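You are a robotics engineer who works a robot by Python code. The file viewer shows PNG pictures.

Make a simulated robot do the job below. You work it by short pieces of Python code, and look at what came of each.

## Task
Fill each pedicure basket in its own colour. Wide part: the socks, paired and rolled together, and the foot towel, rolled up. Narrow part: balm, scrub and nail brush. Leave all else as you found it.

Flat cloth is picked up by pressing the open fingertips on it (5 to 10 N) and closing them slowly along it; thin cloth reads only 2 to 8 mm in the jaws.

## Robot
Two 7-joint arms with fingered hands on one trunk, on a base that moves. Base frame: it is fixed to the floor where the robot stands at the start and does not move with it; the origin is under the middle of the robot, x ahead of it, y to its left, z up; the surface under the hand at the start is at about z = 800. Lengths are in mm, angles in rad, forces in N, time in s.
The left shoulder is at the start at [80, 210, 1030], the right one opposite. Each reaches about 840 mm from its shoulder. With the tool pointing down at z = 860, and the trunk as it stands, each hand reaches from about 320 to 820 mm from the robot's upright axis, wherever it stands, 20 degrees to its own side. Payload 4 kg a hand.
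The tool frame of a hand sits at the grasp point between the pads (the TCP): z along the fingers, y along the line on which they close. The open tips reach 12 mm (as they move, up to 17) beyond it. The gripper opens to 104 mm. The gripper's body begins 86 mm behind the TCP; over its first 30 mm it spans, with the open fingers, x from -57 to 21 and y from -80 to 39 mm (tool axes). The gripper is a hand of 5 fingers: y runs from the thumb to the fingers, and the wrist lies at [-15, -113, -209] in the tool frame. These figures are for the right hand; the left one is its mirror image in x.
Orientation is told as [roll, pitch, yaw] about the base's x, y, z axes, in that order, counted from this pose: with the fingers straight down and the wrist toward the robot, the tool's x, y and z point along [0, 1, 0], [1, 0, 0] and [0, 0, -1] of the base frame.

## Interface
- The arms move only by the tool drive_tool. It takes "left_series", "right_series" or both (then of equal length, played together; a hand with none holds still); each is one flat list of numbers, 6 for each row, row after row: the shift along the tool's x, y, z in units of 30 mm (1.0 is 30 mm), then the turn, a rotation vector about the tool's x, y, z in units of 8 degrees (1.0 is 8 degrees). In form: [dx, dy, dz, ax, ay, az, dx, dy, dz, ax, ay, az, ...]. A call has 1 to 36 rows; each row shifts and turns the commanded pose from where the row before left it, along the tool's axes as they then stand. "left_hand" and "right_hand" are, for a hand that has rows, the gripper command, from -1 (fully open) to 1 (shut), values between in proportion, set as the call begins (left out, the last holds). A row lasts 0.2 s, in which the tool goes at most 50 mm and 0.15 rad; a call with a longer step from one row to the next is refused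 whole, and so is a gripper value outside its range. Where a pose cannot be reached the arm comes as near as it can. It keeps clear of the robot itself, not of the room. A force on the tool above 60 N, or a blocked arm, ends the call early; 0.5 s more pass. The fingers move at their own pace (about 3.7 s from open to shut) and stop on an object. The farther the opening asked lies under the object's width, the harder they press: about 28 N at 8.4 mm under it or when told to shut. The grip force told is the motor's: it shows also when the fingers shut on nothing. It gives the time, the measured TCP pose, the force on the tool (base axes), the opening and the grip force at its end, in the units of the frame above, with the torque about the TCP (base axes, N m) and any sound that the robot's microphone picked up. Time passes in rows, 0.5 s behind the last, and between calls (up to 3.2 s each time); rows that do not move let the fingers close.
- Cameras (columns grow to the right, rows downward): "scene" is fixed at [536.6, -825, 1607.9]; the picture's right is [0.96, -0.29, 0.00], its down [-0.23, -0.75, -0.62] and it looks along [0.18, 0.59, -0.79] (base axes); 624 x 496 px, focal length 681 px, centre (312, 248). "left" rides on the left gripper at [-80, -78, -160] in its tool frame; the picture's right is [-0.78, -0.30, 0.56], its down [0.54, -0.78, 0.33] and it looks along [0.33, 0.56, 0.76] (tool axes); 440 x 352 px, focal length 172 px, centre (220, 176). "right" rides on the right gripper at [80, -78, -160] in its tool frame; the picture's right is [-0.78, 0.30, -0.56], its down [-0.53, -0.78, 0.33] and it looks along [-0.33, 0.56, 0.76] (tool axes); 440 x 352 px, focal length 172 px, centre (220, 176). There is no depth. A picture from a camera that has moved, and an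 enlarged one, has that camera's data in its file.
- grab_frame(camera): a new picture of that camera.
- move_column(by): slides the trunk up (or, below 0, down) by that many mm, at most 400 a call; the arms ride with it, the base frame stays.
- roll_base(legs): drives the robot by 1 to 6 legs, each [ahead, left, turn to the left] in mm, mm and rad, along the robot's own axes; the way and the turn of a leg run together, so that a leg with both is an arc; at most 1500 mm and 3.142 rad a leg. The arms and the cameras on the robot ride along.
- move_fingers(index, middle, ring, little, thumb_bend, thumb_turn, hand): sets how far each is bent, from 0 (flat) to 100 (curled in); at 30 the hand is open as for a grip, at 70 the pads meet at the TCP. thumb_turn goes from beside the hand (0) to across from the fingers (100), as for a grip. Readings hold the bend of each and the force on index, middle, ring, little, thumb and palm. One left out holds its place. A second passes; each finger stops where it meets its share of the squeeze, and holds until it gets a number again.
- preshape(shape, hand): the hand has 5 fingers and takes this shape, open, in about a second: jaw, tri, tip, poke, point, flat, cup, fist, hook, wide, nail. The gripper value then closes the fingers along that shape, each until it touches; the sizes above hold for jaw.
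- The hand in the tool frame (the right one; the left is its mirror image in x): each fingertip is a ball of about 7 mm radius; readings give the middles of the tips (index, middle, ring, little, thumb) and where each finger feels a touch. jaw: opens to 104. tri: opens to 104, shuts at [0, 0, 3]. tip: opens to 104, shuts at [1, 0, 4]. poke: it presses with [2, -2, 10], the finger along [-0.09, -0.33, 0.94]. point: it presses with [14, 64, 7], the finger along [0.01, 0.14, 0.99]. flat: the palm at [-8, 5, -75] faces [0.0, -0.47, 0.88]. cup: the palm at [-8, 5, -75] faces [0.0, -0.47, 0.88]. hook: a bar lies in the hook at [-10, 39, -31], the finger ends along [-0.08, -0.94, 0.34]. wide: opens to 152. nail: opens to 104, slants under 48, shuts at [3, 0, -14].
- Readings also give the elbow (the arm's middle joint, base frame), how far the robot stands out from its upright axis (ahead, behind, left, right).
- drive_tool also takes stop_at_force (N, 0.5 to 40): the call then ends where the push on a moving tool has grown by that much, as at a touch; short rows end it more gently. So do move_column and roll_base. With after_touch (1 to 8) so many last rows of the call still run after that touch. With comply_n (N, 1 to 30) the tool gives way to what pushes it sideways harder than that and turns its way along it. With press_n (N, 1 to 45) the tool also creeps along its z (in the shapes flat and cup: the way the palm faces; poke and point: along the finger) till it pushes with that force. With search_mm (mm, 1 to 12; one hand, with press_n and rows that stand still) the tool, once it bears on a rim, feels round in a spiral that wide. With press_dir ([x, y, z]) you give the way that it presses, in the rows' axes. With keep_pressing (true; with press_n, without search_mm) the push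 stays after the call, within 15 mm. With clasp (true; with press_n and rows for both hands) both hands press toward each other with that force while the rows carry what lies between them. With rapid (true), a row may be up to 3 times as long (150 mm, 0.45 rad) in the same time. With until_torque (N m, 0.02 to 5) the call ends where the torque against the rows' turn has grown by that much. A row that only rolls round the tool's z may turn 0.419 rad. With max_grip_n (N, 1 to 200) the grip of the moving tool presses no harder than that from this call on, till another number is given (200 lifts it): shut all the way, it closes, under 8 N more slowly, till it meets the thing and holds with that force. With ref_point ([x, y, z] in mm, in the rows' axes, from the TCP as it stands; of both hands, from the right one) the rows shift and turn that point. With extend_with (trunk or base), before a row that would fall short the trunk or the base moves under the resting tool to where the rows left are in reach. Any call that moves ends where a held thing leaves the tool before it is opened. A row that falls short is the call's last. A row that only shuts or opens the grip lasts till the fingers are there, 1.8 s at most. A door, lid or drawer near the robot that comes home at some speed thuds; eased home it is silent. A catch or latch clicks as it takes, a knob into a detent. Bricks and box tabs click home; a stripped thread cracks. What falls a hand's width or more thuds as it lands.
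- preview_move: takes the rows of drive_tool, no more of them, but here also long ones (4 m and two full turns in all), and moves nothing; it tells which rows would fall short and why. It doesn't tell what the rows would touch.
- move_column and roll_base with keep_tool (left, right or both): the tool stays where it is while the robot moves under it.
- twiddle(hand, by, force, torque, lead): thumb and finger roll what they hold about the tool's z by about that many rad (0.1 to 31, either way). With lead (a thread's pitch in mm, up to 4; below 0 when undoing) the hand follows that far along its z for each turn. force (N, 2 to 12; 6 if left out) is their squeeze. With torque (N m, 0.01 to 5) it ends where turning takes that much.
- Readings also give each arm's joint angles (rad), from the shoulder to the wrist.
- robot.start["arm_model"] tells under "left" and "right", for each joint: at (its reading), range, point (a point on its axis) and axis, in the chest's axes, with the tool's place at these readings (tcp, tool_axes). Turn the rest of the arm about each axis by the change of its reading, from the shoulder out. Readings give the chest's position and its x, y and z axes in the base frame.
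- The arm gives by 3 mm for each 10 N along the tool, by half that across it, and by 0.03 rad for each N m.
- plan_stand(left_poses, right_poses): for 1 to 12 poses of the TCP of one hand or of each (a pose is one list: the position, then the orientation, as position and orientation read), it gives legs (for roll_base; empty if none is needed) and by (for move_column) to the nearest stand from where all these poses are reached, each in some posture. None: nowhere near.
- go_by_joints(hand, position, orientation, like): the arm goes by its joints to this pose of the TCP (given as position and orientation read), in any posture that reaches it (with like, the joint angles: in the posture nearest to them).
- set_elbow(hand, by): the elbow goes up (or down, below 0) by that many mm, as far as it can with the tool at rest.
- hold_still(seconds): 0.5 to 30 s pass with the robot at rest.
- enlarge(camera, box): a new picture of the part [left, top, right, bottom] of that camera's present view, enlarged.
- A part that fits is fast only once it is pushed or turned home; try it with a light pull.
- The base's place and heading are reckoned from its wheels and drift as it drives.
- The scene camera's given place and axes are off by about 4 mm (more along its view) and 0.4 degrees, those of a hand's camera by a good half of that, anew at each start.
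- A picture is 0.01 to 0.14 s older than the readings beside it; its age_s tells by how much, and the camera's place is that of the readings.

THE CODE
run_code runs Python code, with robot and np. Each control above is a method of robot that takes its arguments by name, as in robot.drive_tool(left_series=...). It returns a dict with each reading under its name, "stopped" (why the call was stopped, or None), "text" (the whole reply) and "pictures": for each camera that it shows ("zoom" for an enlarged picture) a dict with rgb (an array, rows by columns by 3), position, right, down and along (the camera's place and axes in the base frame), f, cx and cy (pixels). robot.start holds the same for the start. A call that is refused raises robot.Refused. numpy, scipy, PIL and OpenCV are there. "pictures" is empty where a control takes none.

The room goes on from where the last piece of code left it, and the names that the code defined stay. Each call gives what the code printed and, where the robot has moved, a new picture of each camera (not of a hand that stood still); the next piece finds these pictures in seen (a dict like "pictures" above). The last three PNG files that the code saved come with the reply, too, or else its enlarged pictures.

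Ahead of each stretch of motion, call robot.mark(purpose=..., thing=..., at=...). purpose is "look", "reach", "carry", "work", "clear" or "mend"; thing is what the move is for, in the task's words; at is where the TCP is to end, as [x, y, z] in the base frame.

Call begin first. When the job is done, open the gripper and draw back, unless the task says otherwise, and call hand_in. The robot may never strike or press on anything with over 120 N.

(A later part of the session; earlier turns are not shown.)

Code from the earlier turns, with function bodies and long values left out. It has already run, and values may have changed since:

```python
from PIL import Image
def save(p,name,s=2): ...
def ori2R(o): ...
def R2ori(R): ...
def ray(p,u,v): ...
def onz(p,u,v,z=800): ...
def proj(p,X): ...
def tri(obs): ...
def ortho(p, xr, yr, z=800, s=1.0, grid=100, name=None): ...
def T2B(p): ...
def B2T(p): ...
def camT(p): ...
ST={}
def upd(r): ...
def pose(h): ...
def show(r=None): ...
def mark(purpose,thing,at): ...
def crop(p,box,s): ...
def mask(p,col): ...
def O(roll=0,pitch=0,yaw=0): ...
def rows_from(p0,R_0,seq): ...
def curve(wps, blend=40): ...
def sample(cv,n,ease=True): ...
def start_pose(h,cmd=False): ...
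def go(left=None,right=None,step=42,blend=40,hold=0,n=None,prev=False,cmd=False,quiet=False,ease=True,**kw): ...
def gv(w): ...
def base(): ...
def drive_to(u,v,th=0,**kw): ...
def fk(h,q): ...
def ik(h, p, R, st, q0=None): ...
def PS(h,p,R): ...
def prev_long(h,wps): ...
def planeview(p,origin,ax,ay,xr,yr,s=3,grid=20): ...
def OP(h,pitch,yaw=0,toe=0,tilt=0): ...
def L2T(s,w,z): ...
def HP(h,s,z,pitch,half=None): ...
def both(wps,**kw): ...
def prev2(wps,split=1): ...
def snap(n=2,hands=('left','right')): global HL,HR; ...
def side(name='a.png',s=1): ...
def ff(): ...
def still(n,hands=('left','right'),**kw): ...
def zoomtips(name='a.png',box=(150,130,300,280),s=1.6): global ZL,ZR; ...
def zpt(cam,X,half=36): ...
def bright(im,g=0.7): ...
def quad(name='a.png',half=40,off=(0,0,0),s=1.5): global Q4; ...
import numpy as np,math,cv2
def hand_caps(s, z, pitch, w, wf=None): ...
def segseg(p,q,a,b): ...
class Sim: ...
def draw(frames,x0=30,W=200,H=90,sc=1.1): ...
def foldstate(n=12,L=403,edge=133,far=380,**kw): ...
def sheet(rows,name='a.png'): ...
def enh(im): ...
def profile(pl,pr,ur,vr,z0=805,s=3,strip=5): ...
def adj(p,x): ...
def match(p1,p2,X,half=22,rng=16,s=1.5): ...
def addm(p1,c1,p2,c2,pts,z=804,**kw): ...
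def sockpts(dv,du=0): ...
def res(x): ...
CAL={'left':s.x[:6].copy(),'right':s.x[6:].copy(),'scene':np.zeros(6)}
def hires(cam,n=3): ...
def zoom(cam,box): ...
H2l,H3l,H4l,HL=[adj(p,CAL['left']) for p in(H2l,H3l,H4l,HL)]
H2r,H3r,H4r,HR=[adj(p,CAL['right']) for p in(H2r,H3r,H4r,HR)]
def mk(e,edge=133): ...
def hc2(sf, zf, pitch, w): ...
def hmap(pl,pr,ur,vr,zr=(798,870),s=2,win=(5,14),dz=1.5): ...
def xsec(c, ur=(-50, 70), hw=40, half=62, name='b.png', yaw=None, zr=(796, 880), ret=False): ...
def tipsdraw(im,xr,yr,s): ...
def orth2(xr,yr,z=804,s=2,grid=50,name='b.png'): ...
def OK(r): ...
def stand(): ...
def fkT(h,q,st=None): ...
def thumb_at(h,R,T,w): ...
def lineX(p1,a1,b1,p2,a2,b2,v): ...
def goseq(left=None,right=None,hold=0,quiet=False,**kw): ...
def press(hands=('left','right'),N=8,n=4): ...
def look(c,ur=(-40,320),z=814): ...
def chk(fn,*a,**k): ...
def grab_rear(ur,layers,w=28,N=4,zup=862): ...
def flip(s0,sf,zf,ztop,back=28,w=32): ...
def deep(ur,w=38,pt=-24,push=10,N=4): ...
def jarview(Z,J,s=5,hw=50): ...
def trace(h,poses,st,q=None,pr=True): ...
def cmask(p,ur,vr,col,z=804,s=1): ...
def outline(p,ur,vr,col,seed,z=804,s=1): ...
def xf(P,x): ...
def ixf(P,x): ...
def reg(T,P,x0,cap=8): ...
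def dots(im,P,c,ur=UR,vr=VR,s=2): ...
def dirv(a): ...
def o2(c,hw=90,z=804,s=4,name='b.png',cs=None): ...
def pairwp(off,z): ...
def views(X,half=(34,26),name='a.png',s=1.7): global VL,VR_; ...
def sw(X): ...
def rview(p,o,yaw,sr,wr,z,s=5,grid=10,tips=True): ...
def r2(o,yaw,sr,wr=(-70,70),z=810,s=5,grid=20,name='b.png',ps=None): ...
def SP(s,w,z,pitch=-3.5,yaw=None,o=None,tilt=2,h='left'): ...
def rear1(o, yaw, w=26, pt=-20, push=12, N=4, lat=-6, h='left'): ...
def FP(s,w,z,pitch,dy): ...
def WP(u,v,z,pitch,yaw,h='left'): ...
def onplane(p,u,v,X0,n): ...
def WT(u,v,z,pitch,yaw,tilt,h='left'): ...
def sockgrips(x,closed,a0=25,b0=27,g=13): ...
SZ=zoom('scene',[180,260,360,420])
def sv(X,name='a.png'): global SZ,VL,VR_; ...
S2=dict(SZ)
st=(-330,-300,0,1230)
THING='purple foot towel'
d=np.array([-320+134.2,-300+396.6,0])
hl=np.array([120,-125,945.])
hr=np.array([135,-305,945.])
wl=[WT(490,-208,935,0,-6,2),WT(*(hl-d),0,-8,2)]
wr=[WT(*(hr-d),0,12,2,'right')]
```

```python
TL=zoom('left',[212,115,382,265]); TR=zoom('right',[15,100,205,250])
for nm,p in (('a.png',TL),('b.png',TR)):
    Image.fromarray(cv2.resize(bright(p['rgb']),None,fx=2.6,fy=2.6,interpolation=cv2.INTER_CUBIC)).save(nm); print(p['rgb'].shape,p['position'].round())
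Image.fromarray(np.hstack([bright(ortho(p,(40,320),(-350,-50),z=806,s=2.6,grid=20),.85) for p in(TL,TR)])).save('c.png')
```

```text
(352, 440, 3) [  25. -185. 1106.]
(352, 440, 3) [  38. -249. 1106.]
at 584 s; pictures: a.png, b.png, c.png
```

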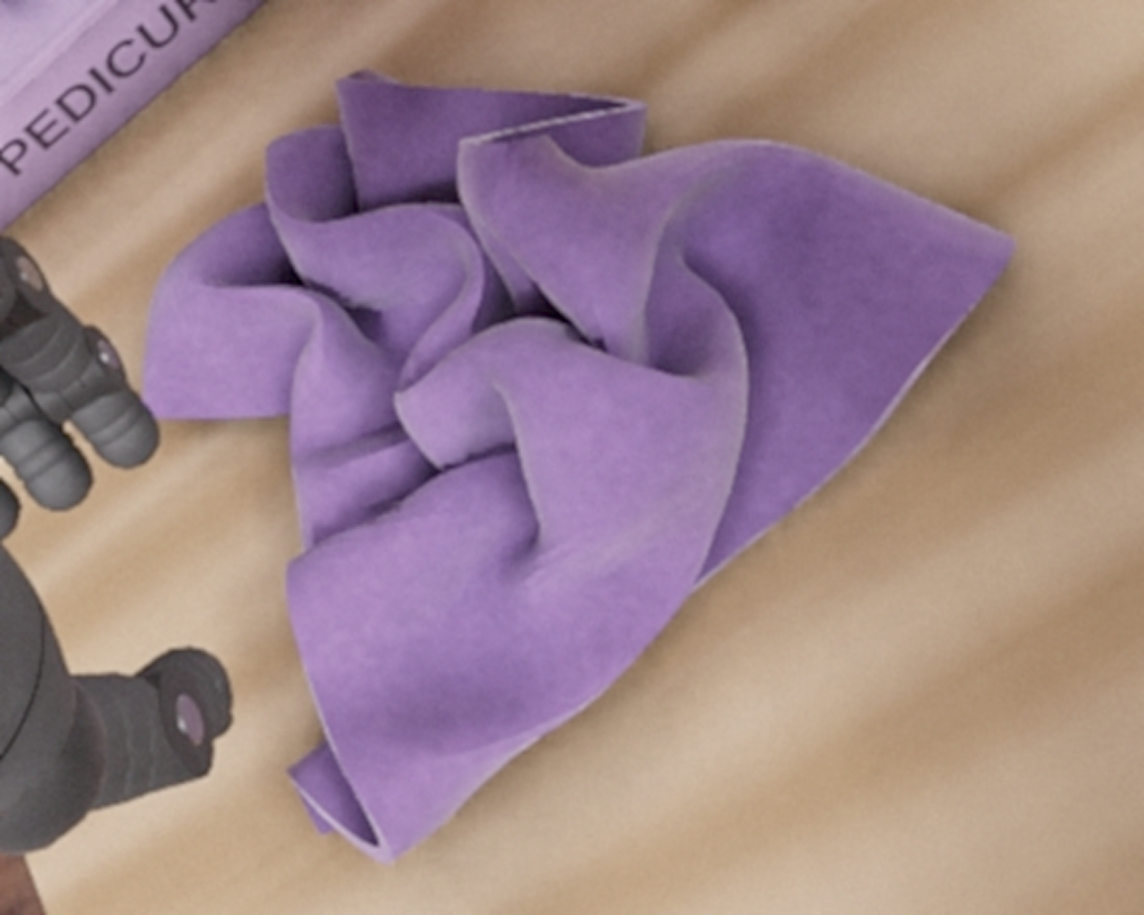

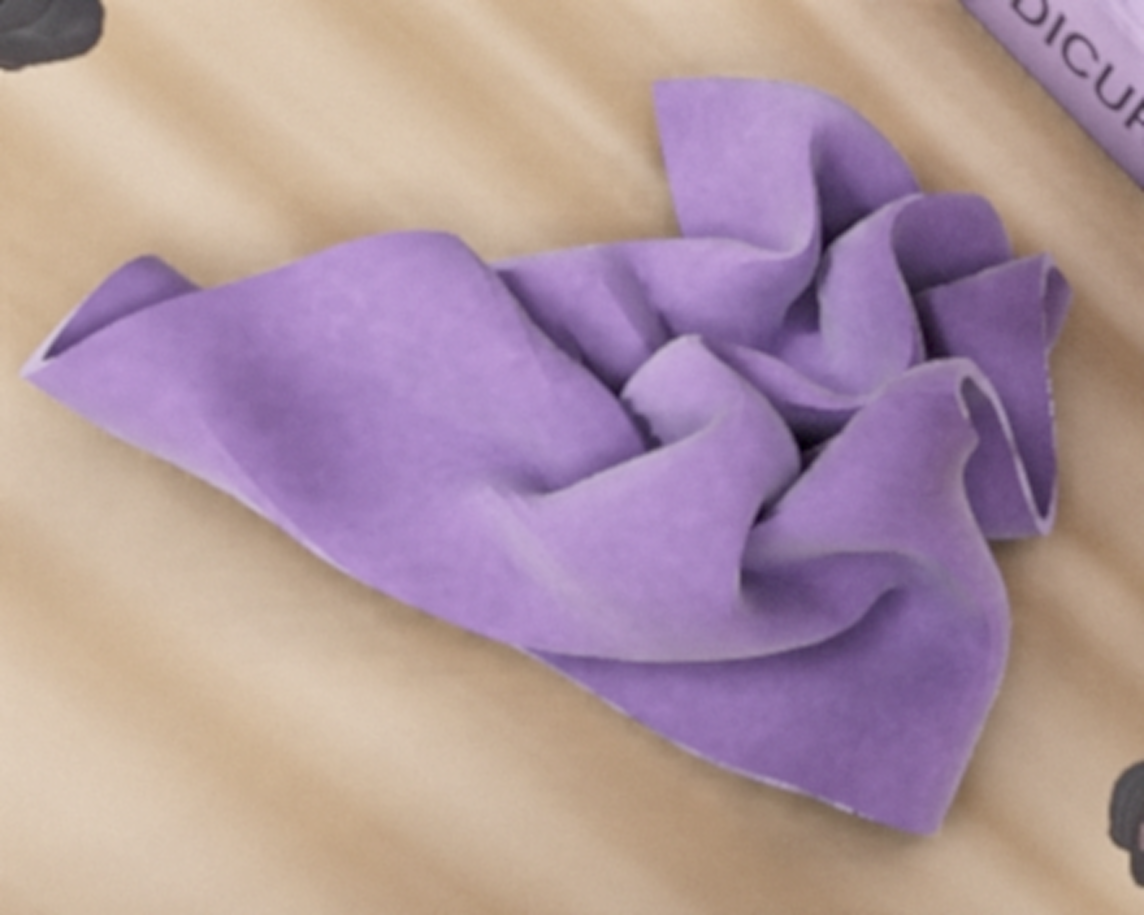

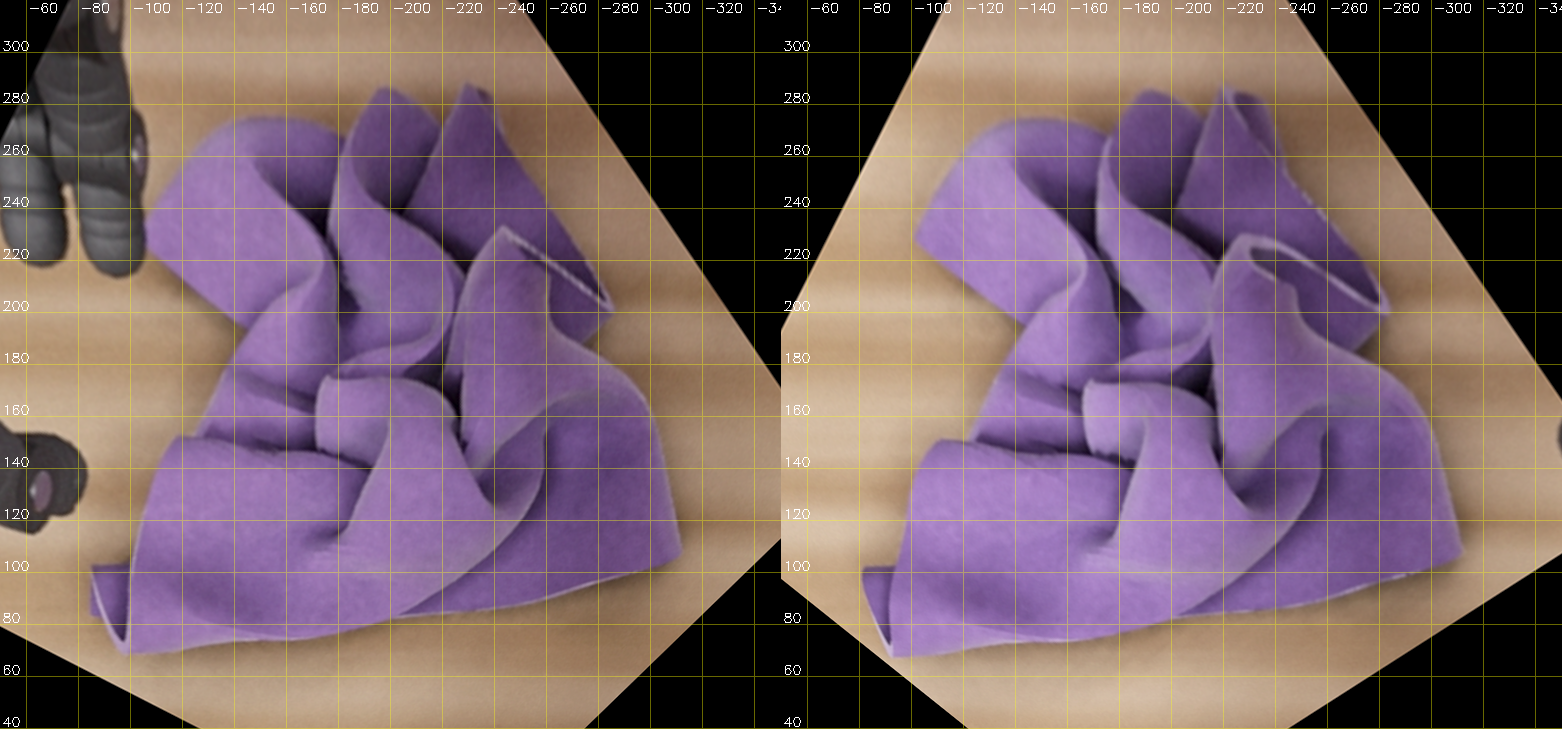

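```python
A=zpt('left',np.array([92,-115,812.]),30);B=zpt('right',np.array([92,-115,812.]),30)
C=zpt('left',np.array([120,-265,812.]),34);D=zpt('right',np.array([120,-265,812.]),34)
Image.fromarray(cv2.resize(bright(np.vstack([np.hstack([A['rgb'],B['rgb']]),np.hstack([C['rgb'],D['rgb']])])),None,fx=1.7,fy=1.7,interpolation=cv2.INTER_CUBIC)).save('a.png')
E=zoom('scene',[70,200,150,264]); Image.fromarray(cv2.resize(bright(E['rgb']),None,fx=1.5,fy=1.5,interpolation=cv2.INTER_CUBIC)).save('b.png')
k=2.6
for nm,a,b in (('fold tip L',(390,862),(22,376)),('under tip',(288,772),(150,256)),('top ridge L',(288,568),(452,236)),('C1',(1013,243),(938,833)),('join',(694,592),(522,649)),('C3',(152,417),(654,81)),('R high',(462,143),(970,363)),('R low',(646,105),(1048,533)),('mid peak',(396,397),(697,336))):
    X,e=tri([(TL,a[0]/k,a[1]/k),(TR,b[0]/k,b[1]/k)]); print(nm,X.round(),np.round(e,1))
```

```text
fold tip L [  65. -105.  830.] [0.1 0.1]
under tip [ 98. -90. 821.] [0.1 0.1]
top ridge L [ 140. -123.  833.] [0.1 0.1]
C1 [ 109. -314.  799.] [0.4 0.4]
join [  83. -202.  803.] [0.3 0.3]
C3 [ 217. -109.  822.] [1.2 1.2]
R high [ 193. -232.  863.] [0. 0.]
R low [ 195. -283.  816.] [0.4 0.4]
mid peak [ 161. -176.  833.] [0.1 0.1]
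at 584 s; pictures: a.png, b.png
```

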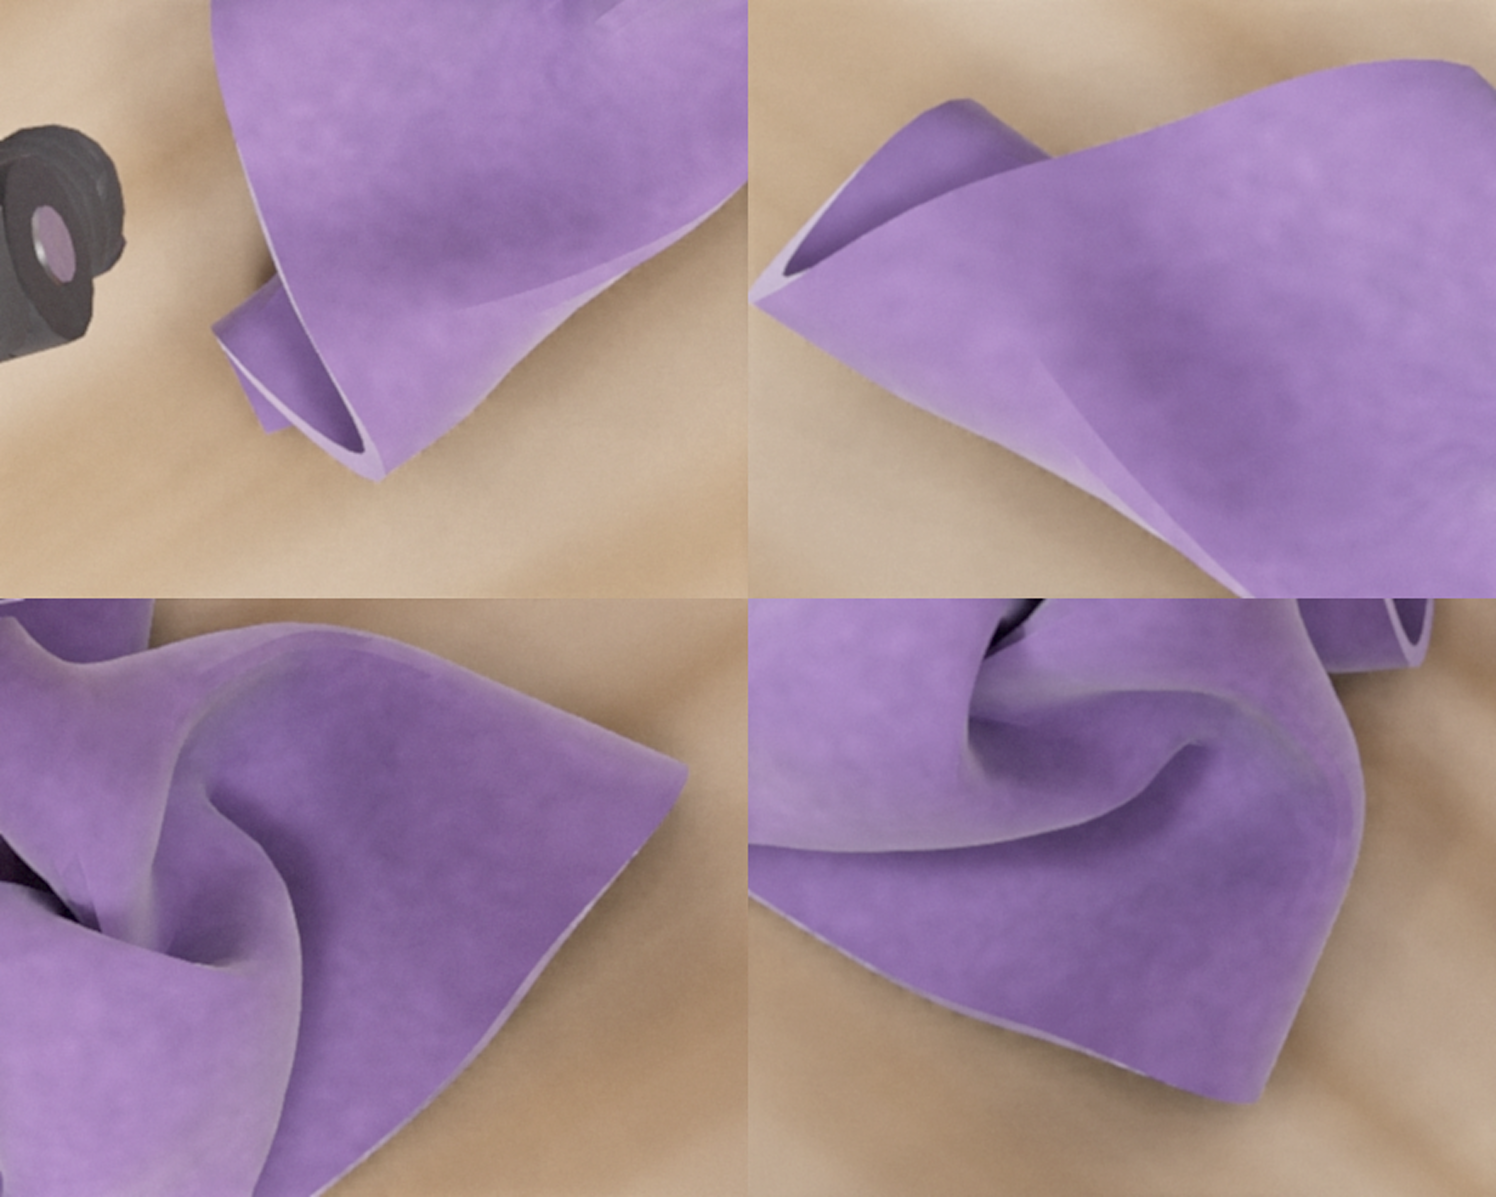

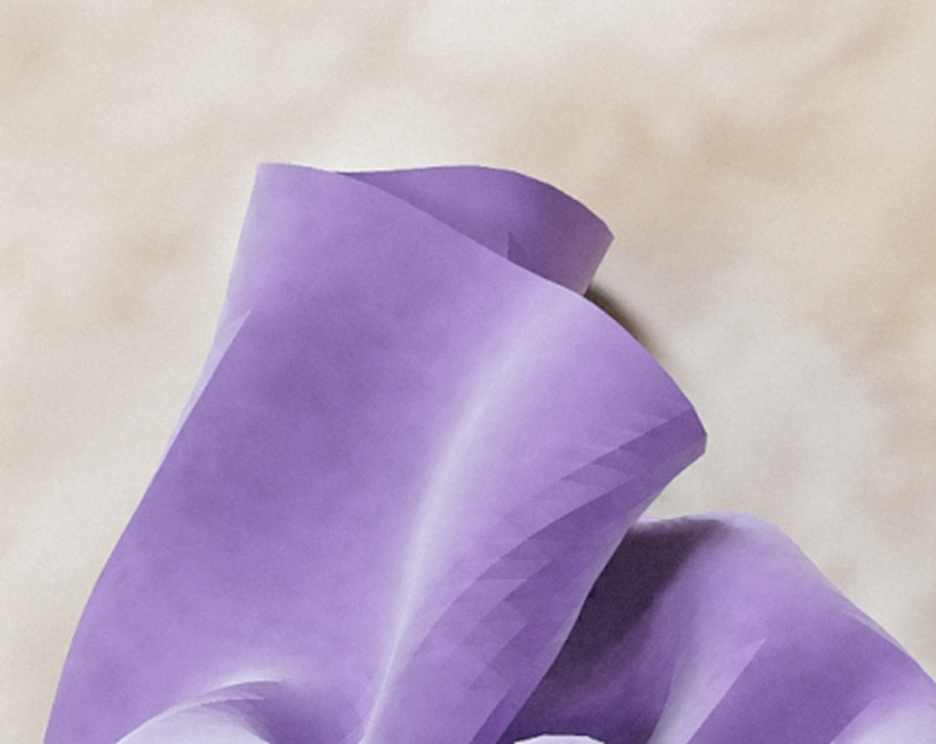

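```python
wl=[WT(88,-128,875,-10,-4,2),WT(81,-128,821,-14,-3,2)]
wr=[WT(131,-286,875,-3,19,2,'right'),WT(133,-280,819,-3.5,20,2,'right')]
chk(go,left=wl,right=wr,step=24,blend=12)
mark('reach',THING,wr[-1][0])
OK(go(left=wl,right=wr,step=24,blend=12,hold=1,left_hand=gv(34),right_hand=gv(31),quiet=True))
press(N=7,n=3); show(); ff()
zoomtips(box=(0,40,320,296),s=1.5)
```

```text
left [  81.9 -128.4  818.1] [ -2. -14.  -3.] F [-3.1 -0.6  6.2] w 34.7 g 0.0 elb [-374.3  -79.3  954. ] q [-0.07, -0.37, -0.0, 2.0, 0.03, -0.75, 0.01]
right [ 132.6 -280.   816.8] [ 2. -4. 20.] F [-0.6 -1.6  7.5] w 32.3 g 0.1 elb [   6.1 -628.9 1114. ] q [0.4, 1.16, -2.01, 1.66, 0.33, -0.97, 1.48]
base [-326.8 -295.3] 0.007 chest z 1227.1 t 586.7
left ff [0.1, 0.0, 0.0, 0.0, 6.4, 0.1] tips [[105.3, -136.4, 820.1], [106.5, -118.6, 820.0], [108.4, -102.8, 823.0], [58.1, -126.7, 809.3]]
right ff [0.0, 0.0, 0.1, 0.0, 0.0, 0.1] tips [[150.8, -265.6, 815.6], [157.7, -281.0, 813.8], [163.6, -298.5, 817.6], [110.7, -287.6, 812.6]]
at 587 s; pictures: scene, right, left, a.png
```

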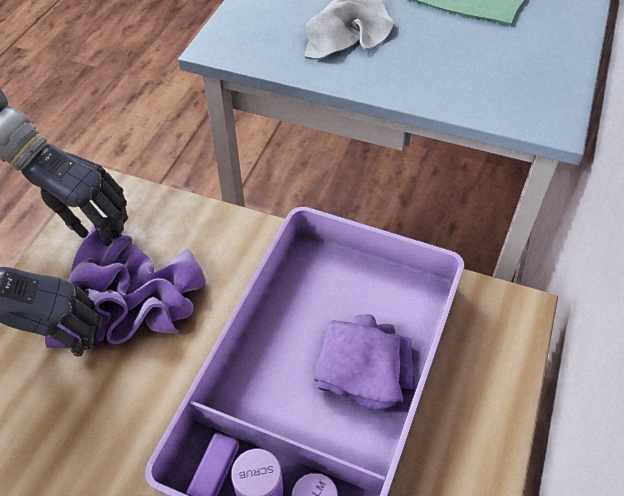

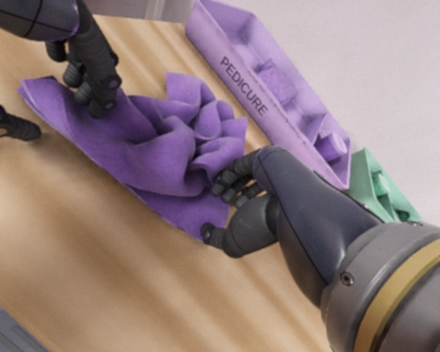

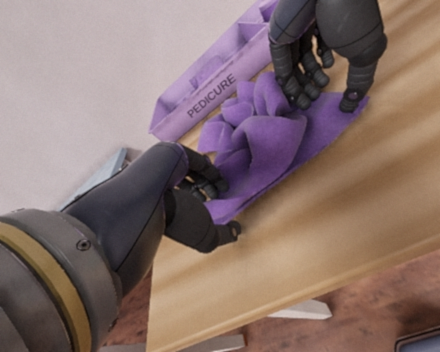

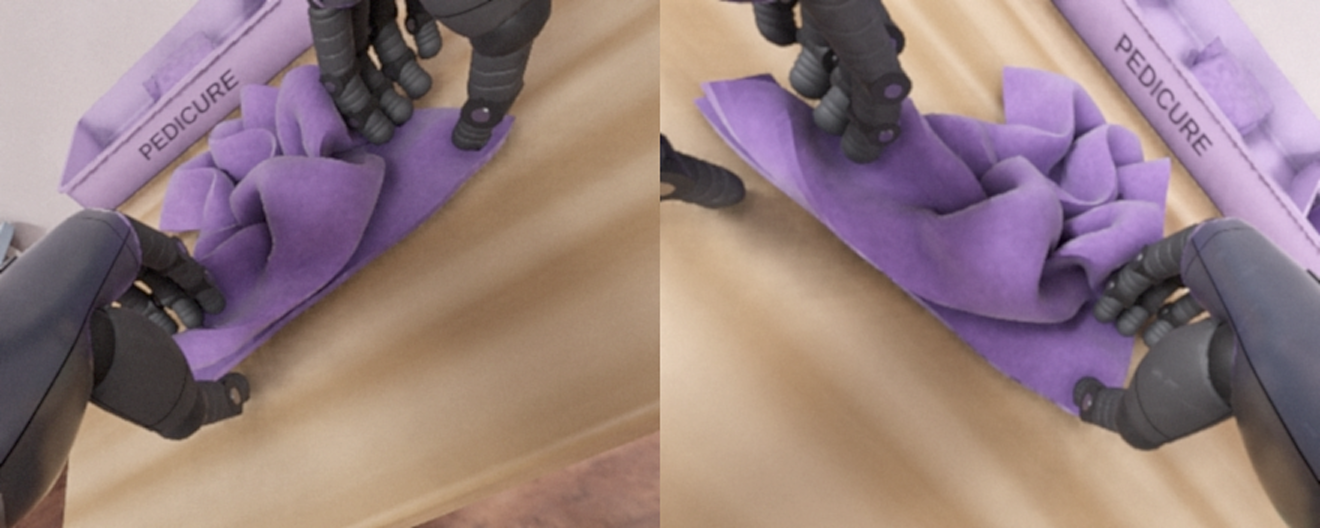

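```python
mark('work',THING,pose('right')[0])
pl,Rl=pose('left');pr,Rr=pose('right')
r=go(left=[(pl+np.array([6,0,-1.]),Rl)],right=[(pr+np.array([0,0,-1.]),Rr)],n=6,ease=False,hold=2,left_hand=1,right_hand=1,press_n=7,max_grip_n=16); ff()
wl=[WT(100,-128,850,-10,-4,2),WT(112,-122,890,-8,-6,2)]
wr=[WT(133,-281,850,-5,18,2,'right'),WT(135,-288,895,-8,14,2,'right')]
chk(go,left=wl,right=wr,step=16,blend=12)
mark('work',THING,wr[-1][0])
r=go(left=wl,right=wr,step=16,blend=12,hold=1)
zoomtips(box=(0,40,320,296),s=1.5)
```

```text
left [  88.7 -128.8  816.1] [ -2. -14.  -3.] F [-2.6 -1.3  5.4] w 0.0 g 16.1 elb [-369.3  -79.3  952. ] q [-0.07, -0.35, -0.01, 1.98, 0.02, -0.73, 0.01]
right [ 133.2 -279.7  817.1] [ 2. -4. 20.] F [ 0.2 -1.3  7.4] w 0.0 g 16.2 elb [   6.1 -628.9 1114. ] q [0.4, 1.16, -2.0, 1.66, 0.33, -0.97, 1.48]
base [-326.8 -295.3] 0.007 chest z 1227.0 t 590.2
left ff [0.1, 0.0, 0.0, 0.0, 0.1, 0.1] tips [[96.0, -137.9, 814.0], [98.6, -119.1, 813.0], [90.4, -102.4, 815.2], [78.1, -129.8, 809.3]]
right ff [0.0, 0.1, 0.1, 0.1, 0.0, 0.0] tips [[136.9, -269.8, 813.1], [140.6, -288.6, 813.1], [143.6, -305.8, 816.1], [122.4, -282.5, 813.8]]
left [ 112.2 -121.7  885.7] [-2. -8. -6.] F [-1.1 -0.4 -1.1] w 0.0 g 16.1 elb [-289.5  -85.9  930. ] q [-0.05, -0.07, 0.06, 2.09, 0.12, -1.24, -0.09]
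right [ 135.  -287.7  892.2] [ 2. -8. 14.] F [ 0.2  1.7 -0.6] w 0.0 g 15.8 elb [   8.8 -639.3 1133.9] q [0.43, 1.23, -1.89, 1.85, 0.35, -1.21, 1.53]
base [-326.8 -295.3] 0.007 chest z 1227.3 t 592.1
at 593 s; pictures: scene, right, left, a.png
```

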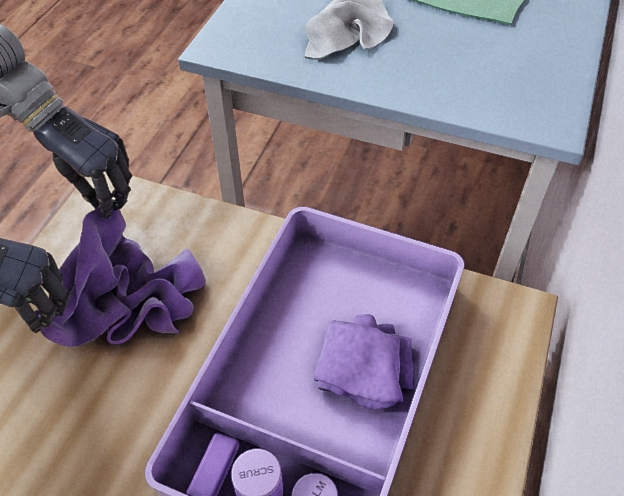

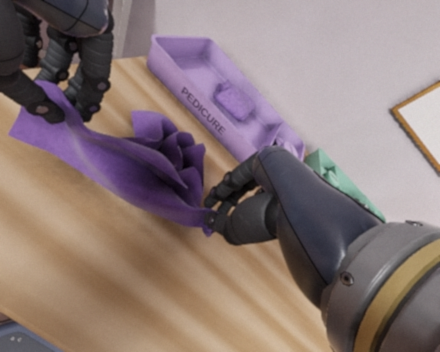

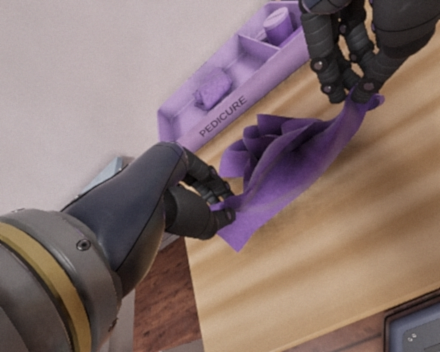

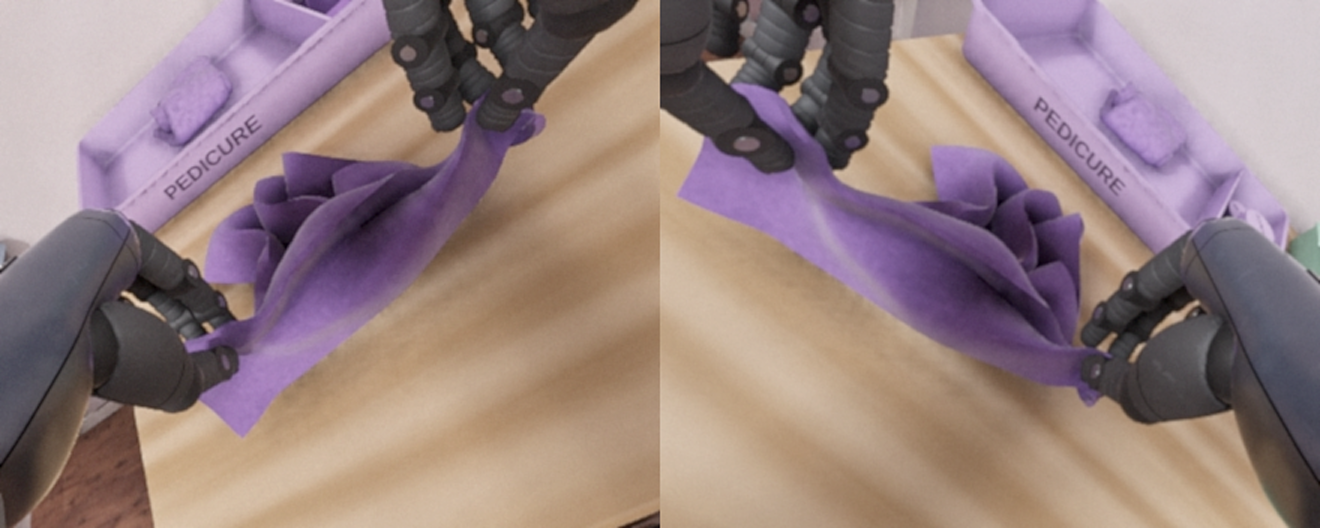

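```python
wl=[WT(165,-116,990,-12,-7,2),WT(215,-113,1100,-18,-8,2),WT(240,-112,1185,-22,-8,2)]
wr=[WT(172,-295,1012,-12,9,2,'right'),WT(218,-297,1130,-18,8,2,'right'),WT(240,-297,1218,-22,8,2,'right')]
chk(go,left=wl,right=wr,step=30,blend=30)
mark('work',THING,wr[-1][0])
r=go(left=wl,right=wr,step=30,blend=30,hold=2)
zoomtips(box=(0,40,320,296),s=1.5)
```

```text
left [ 241.6 -114.2 1185.7] [ -2. -22.  -8.] F [-0.3 -3.7  0.6] w 0.0 g 16.0 elb [  -7.3  -86.1 1047. ] q [-0.0, 0.99, 0.07, 1.85, 0.16, -1.84, -0.09]
right [ 239.3 -295.2 1218.1] [  2. -22.   8.] F [-0.1  2.4 -1.3] w 0.0 g 15.8 elb [  22.3 -630.6 1291. ] q [0.38, 1.81, -1.25, 1.67, 0.91, -1.43, 1.17]
base [-326.8 -295.3] 0.007 chest z 1227.3 t 595.8
at 596 s; pictures: scene, right, left, a.png
```

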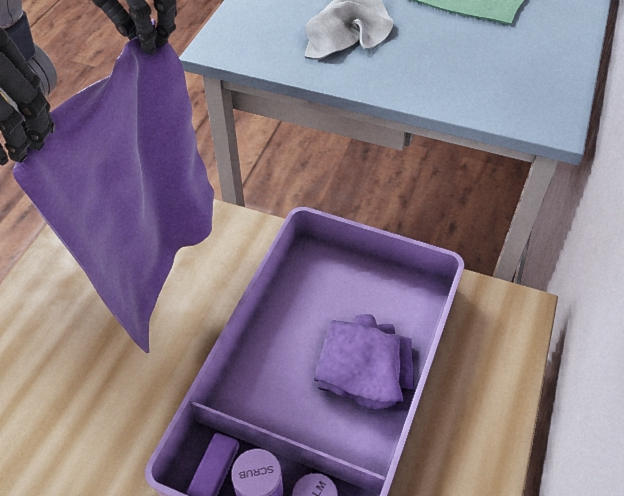

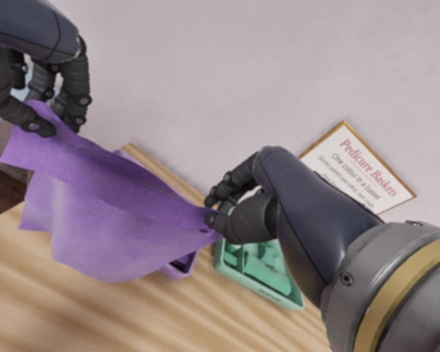

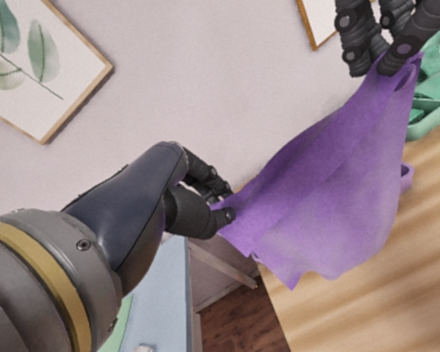

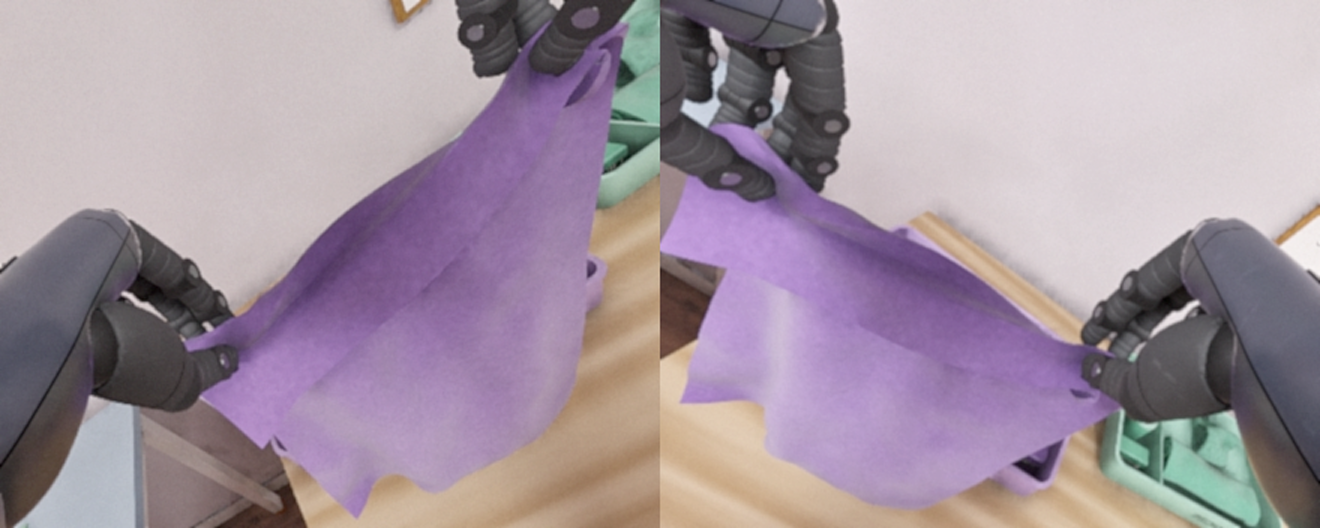

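```python
S=zoom('scene',[0,30,420,365]); Image.fromarray(cv2.resize(bright(S['rgb']),None,fx=1.6,fy=1.6,interpolation=cv2.INTER_CUBIC)).save('b.png')
pL=zoom('left',[220,150,440,326]); pR=zoom('right',[0,140,220,316])
Image.fromarray(cv2.resize(bright(np.hstack([pL['rgb'],pR['rgb']])),None,fx=1.6,fy=1.6,interpolation=cv2.INTER_CUBIC)).save('a.png')
fl=adj(camT(robot.grab_frame(camera='left')['pictures']['left']),CAL['left']); fr=adj(camT(robot.grab_frame(camera='right')['pictures']['right']),CAL['right']); fs=adj(camT(robot.grab_frame(camera='scene')['pictures']['scene']),CAL['scene'])
print(tri([(fl,292,290),(fr,18,228)]))
print(tri([(fl,333,280),(fr,52,254)]))
for z in (820,830,840,850): print(z,onz(fs,148,352,z).round(),onz(fs,213,197,z).round(),onz(fs,176,252,z).round(),onz(fs,210,236,z).round())
```

```text
(array([239.3, -76.9, 911.2]), [0.1669633874116915, 0.16696338741181552])
(array([ 221.9, -152.7,  923.3]), [3.141908667855227, 3.141908667855291])
820 [ 257. -290.  820.] [220. -11. 820.] [ 216. -128.  820.] [249. -84. 820.]
830 [ 261. -294.  830.] [225. -19. 830.] [ 221. -135.  830.] [254. -91. 830.]
840 [ 266. -298.  840.] [230. -27. 840.] [ 226. -141.  840.] [259. -98. 840.]
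850 [ 270. -303.  850.] [235. -35. 850.] [ 231. -147.  850.] [ 263. -105.  850.]
at 600 s; pictures: b.png, a.png
```

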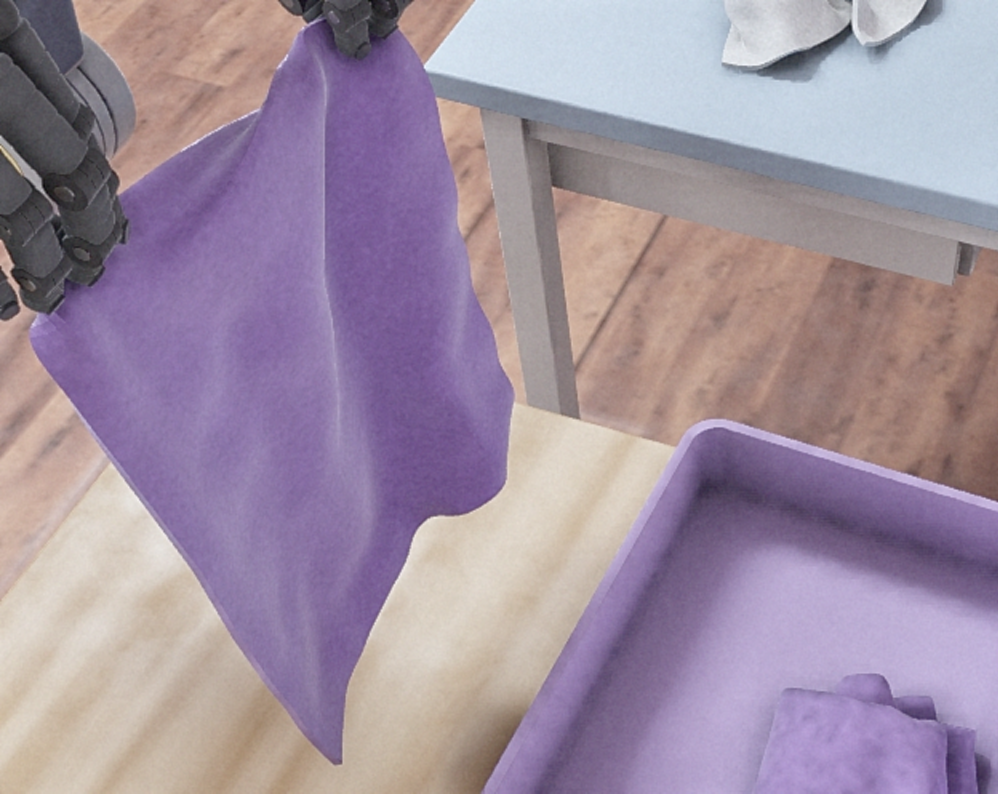

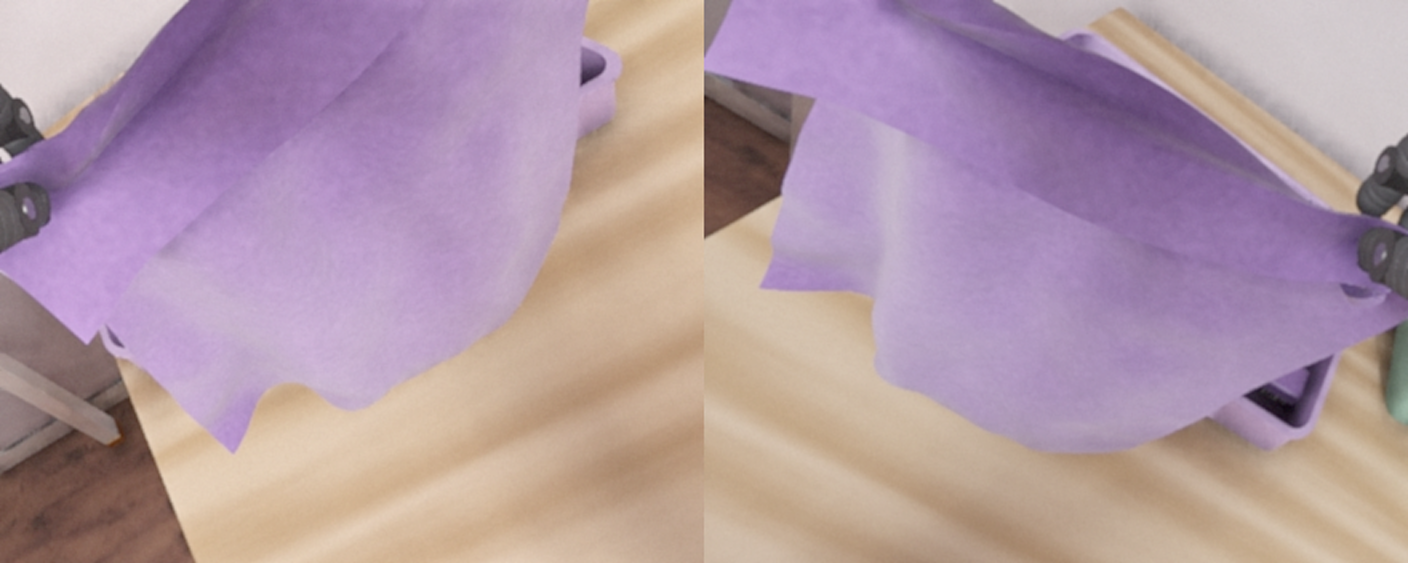

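```python
mark('carry',THING,np.array([240,-617,1218.]))
drive_to(-322,-615,0)
snap(2)
side(s=0.8)
```

```text
left [ 247.2 -429.8 1185.5] [ -2. -22.  -8.] F [-0.5 -2.7  0.2] w 0.0 g 15.8 elb [  -1.2 -403.5 1047. ] q [0.0, 0.99, 0.07, 1.85, 0.16, -1.83, -0.09]
right [ 244.3 -610.9 1218.5] [  2. -22.   8.] F [-0.3  2.3 -1.3] w 0.0 g 16.0 elb [  26.2 -948.4 1291. ] q [0.38, 1.81, -1.25, 1.67, 0.91, -1.43, 1.17]
base [-324.8 -614.2] 0.009 chest z 1227.3 t 602.8
at 604 s; pictures: scene, right, left, a.png
```

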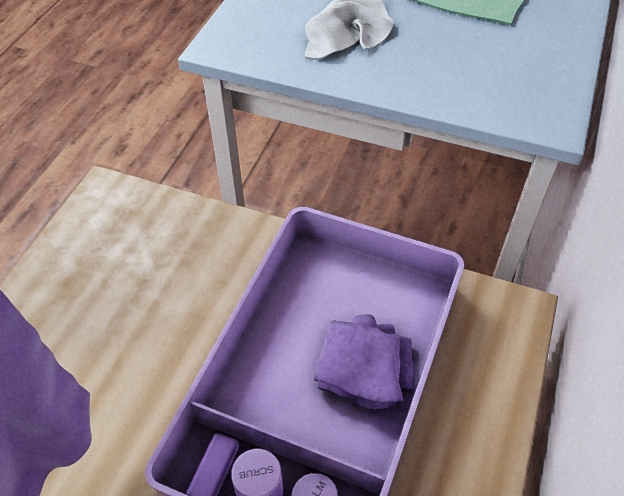

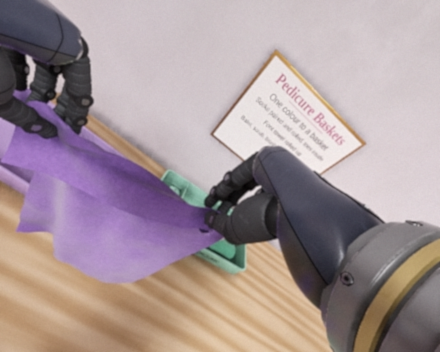

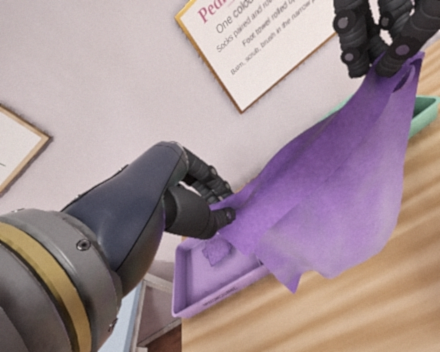

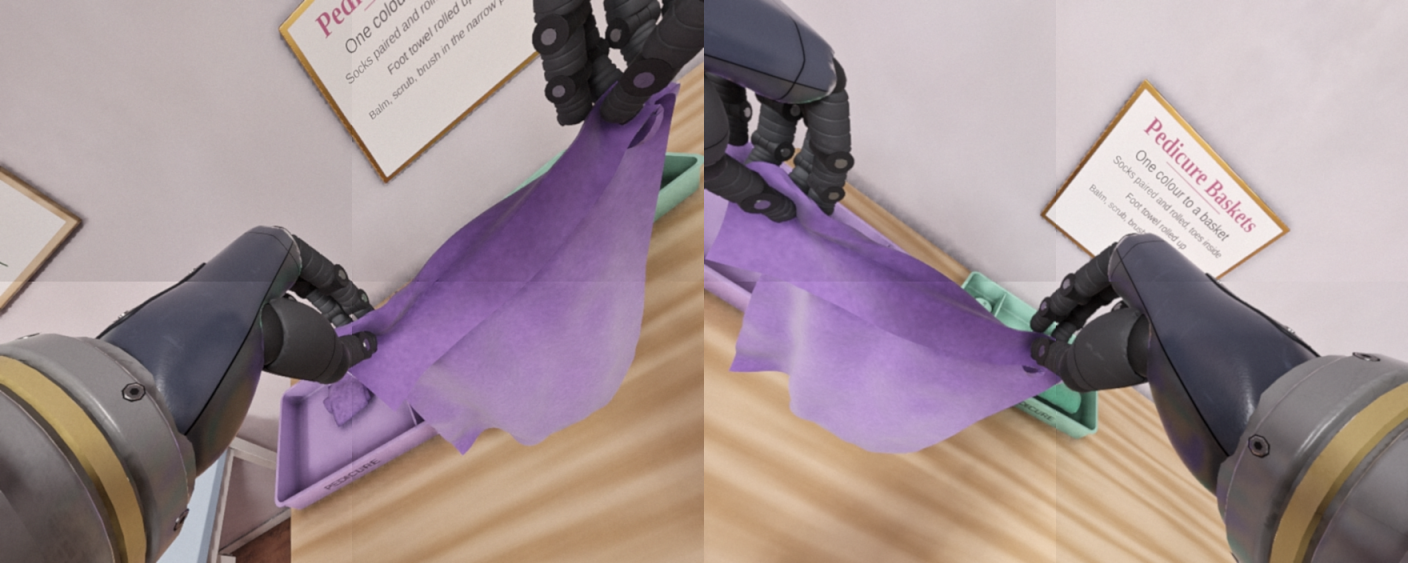

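```python
Image.fromarray(np.hstack([bright(ortho(p,(-40,620),(-1100,-300),z=800,s=0.9,grid=100),.85) for p in(HL,HR)])).save('b.png')
def two(u,z,pt,du=0,dz=0,c=-618,half=91): 
    return WT(u,c+half,z,pt,-8,2),WT(u-du,c-half,z+dz,pt,8,2,'right')
P=[two(310,1165,-22,0,33,c=-590),two(372,1112,-20,0,33),two(362,1075,-18,4,30),two(300,1015,-16,14,22),two(200,935,-12,24,12),two(110,872,-8,30,6),two(62,842,-5,32,0)]
wl=[p[0] for p in P]; wr=[p[1] for p in P]
chk(go,left=wl,right=wr,step=26,blend=22)
```

```text
at 604 s; pictures: scene, b.png
```

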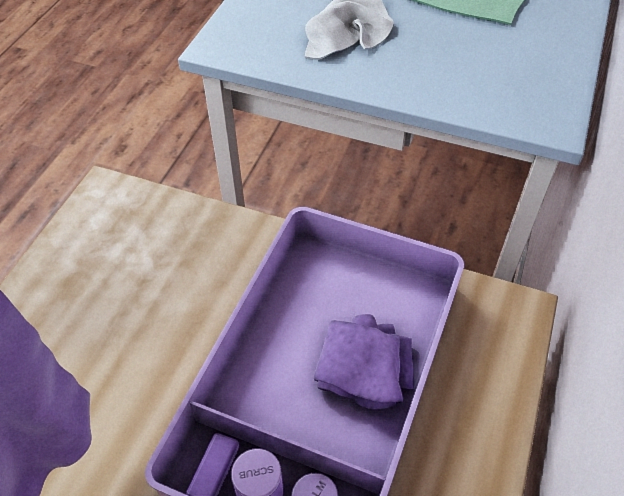

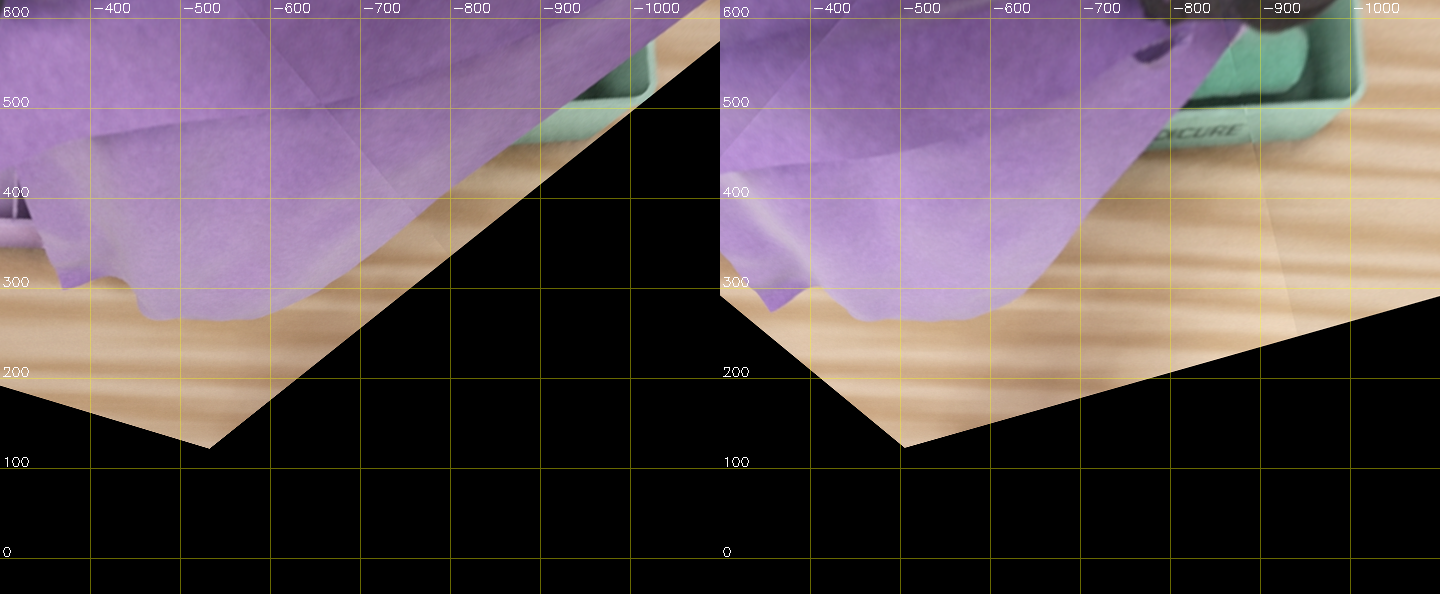

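```python
mark('work',THING,wr[-1][0])
r=go(left=wl,right=wr,step=26,blend=22,hold=1)
snap(2); side(s=0.85)
orth2((-40,460),(-830,-400),z=804,s=1.6,grid=50)
```

```text
left [  61.8 -530.6  842.6] [-2. -5. -8.] F [-3.2 -2.6 -0.7] w 0.0 g 16.2 elb [-326.8 -377.   940. ] q [-0.28, -0.24, -0.15, 2.08, -0.21, -1.13, 0.3]
right [  30.5 -710.9  842. ] [ 2. -5.  8.] F [0.8 3.9 2.7] w 0.0 g 16.2 elb [ -130.1 -1050.   1062. ] q [1.07, 0.94, -2.33, 2.17, -0.1, -1.25, 1.47]
base [-324.7 -614.4] 0.009 chest z 1227.3 t 610.0
at 610 s; pictures: scene, right, left, a.png, b.png
```

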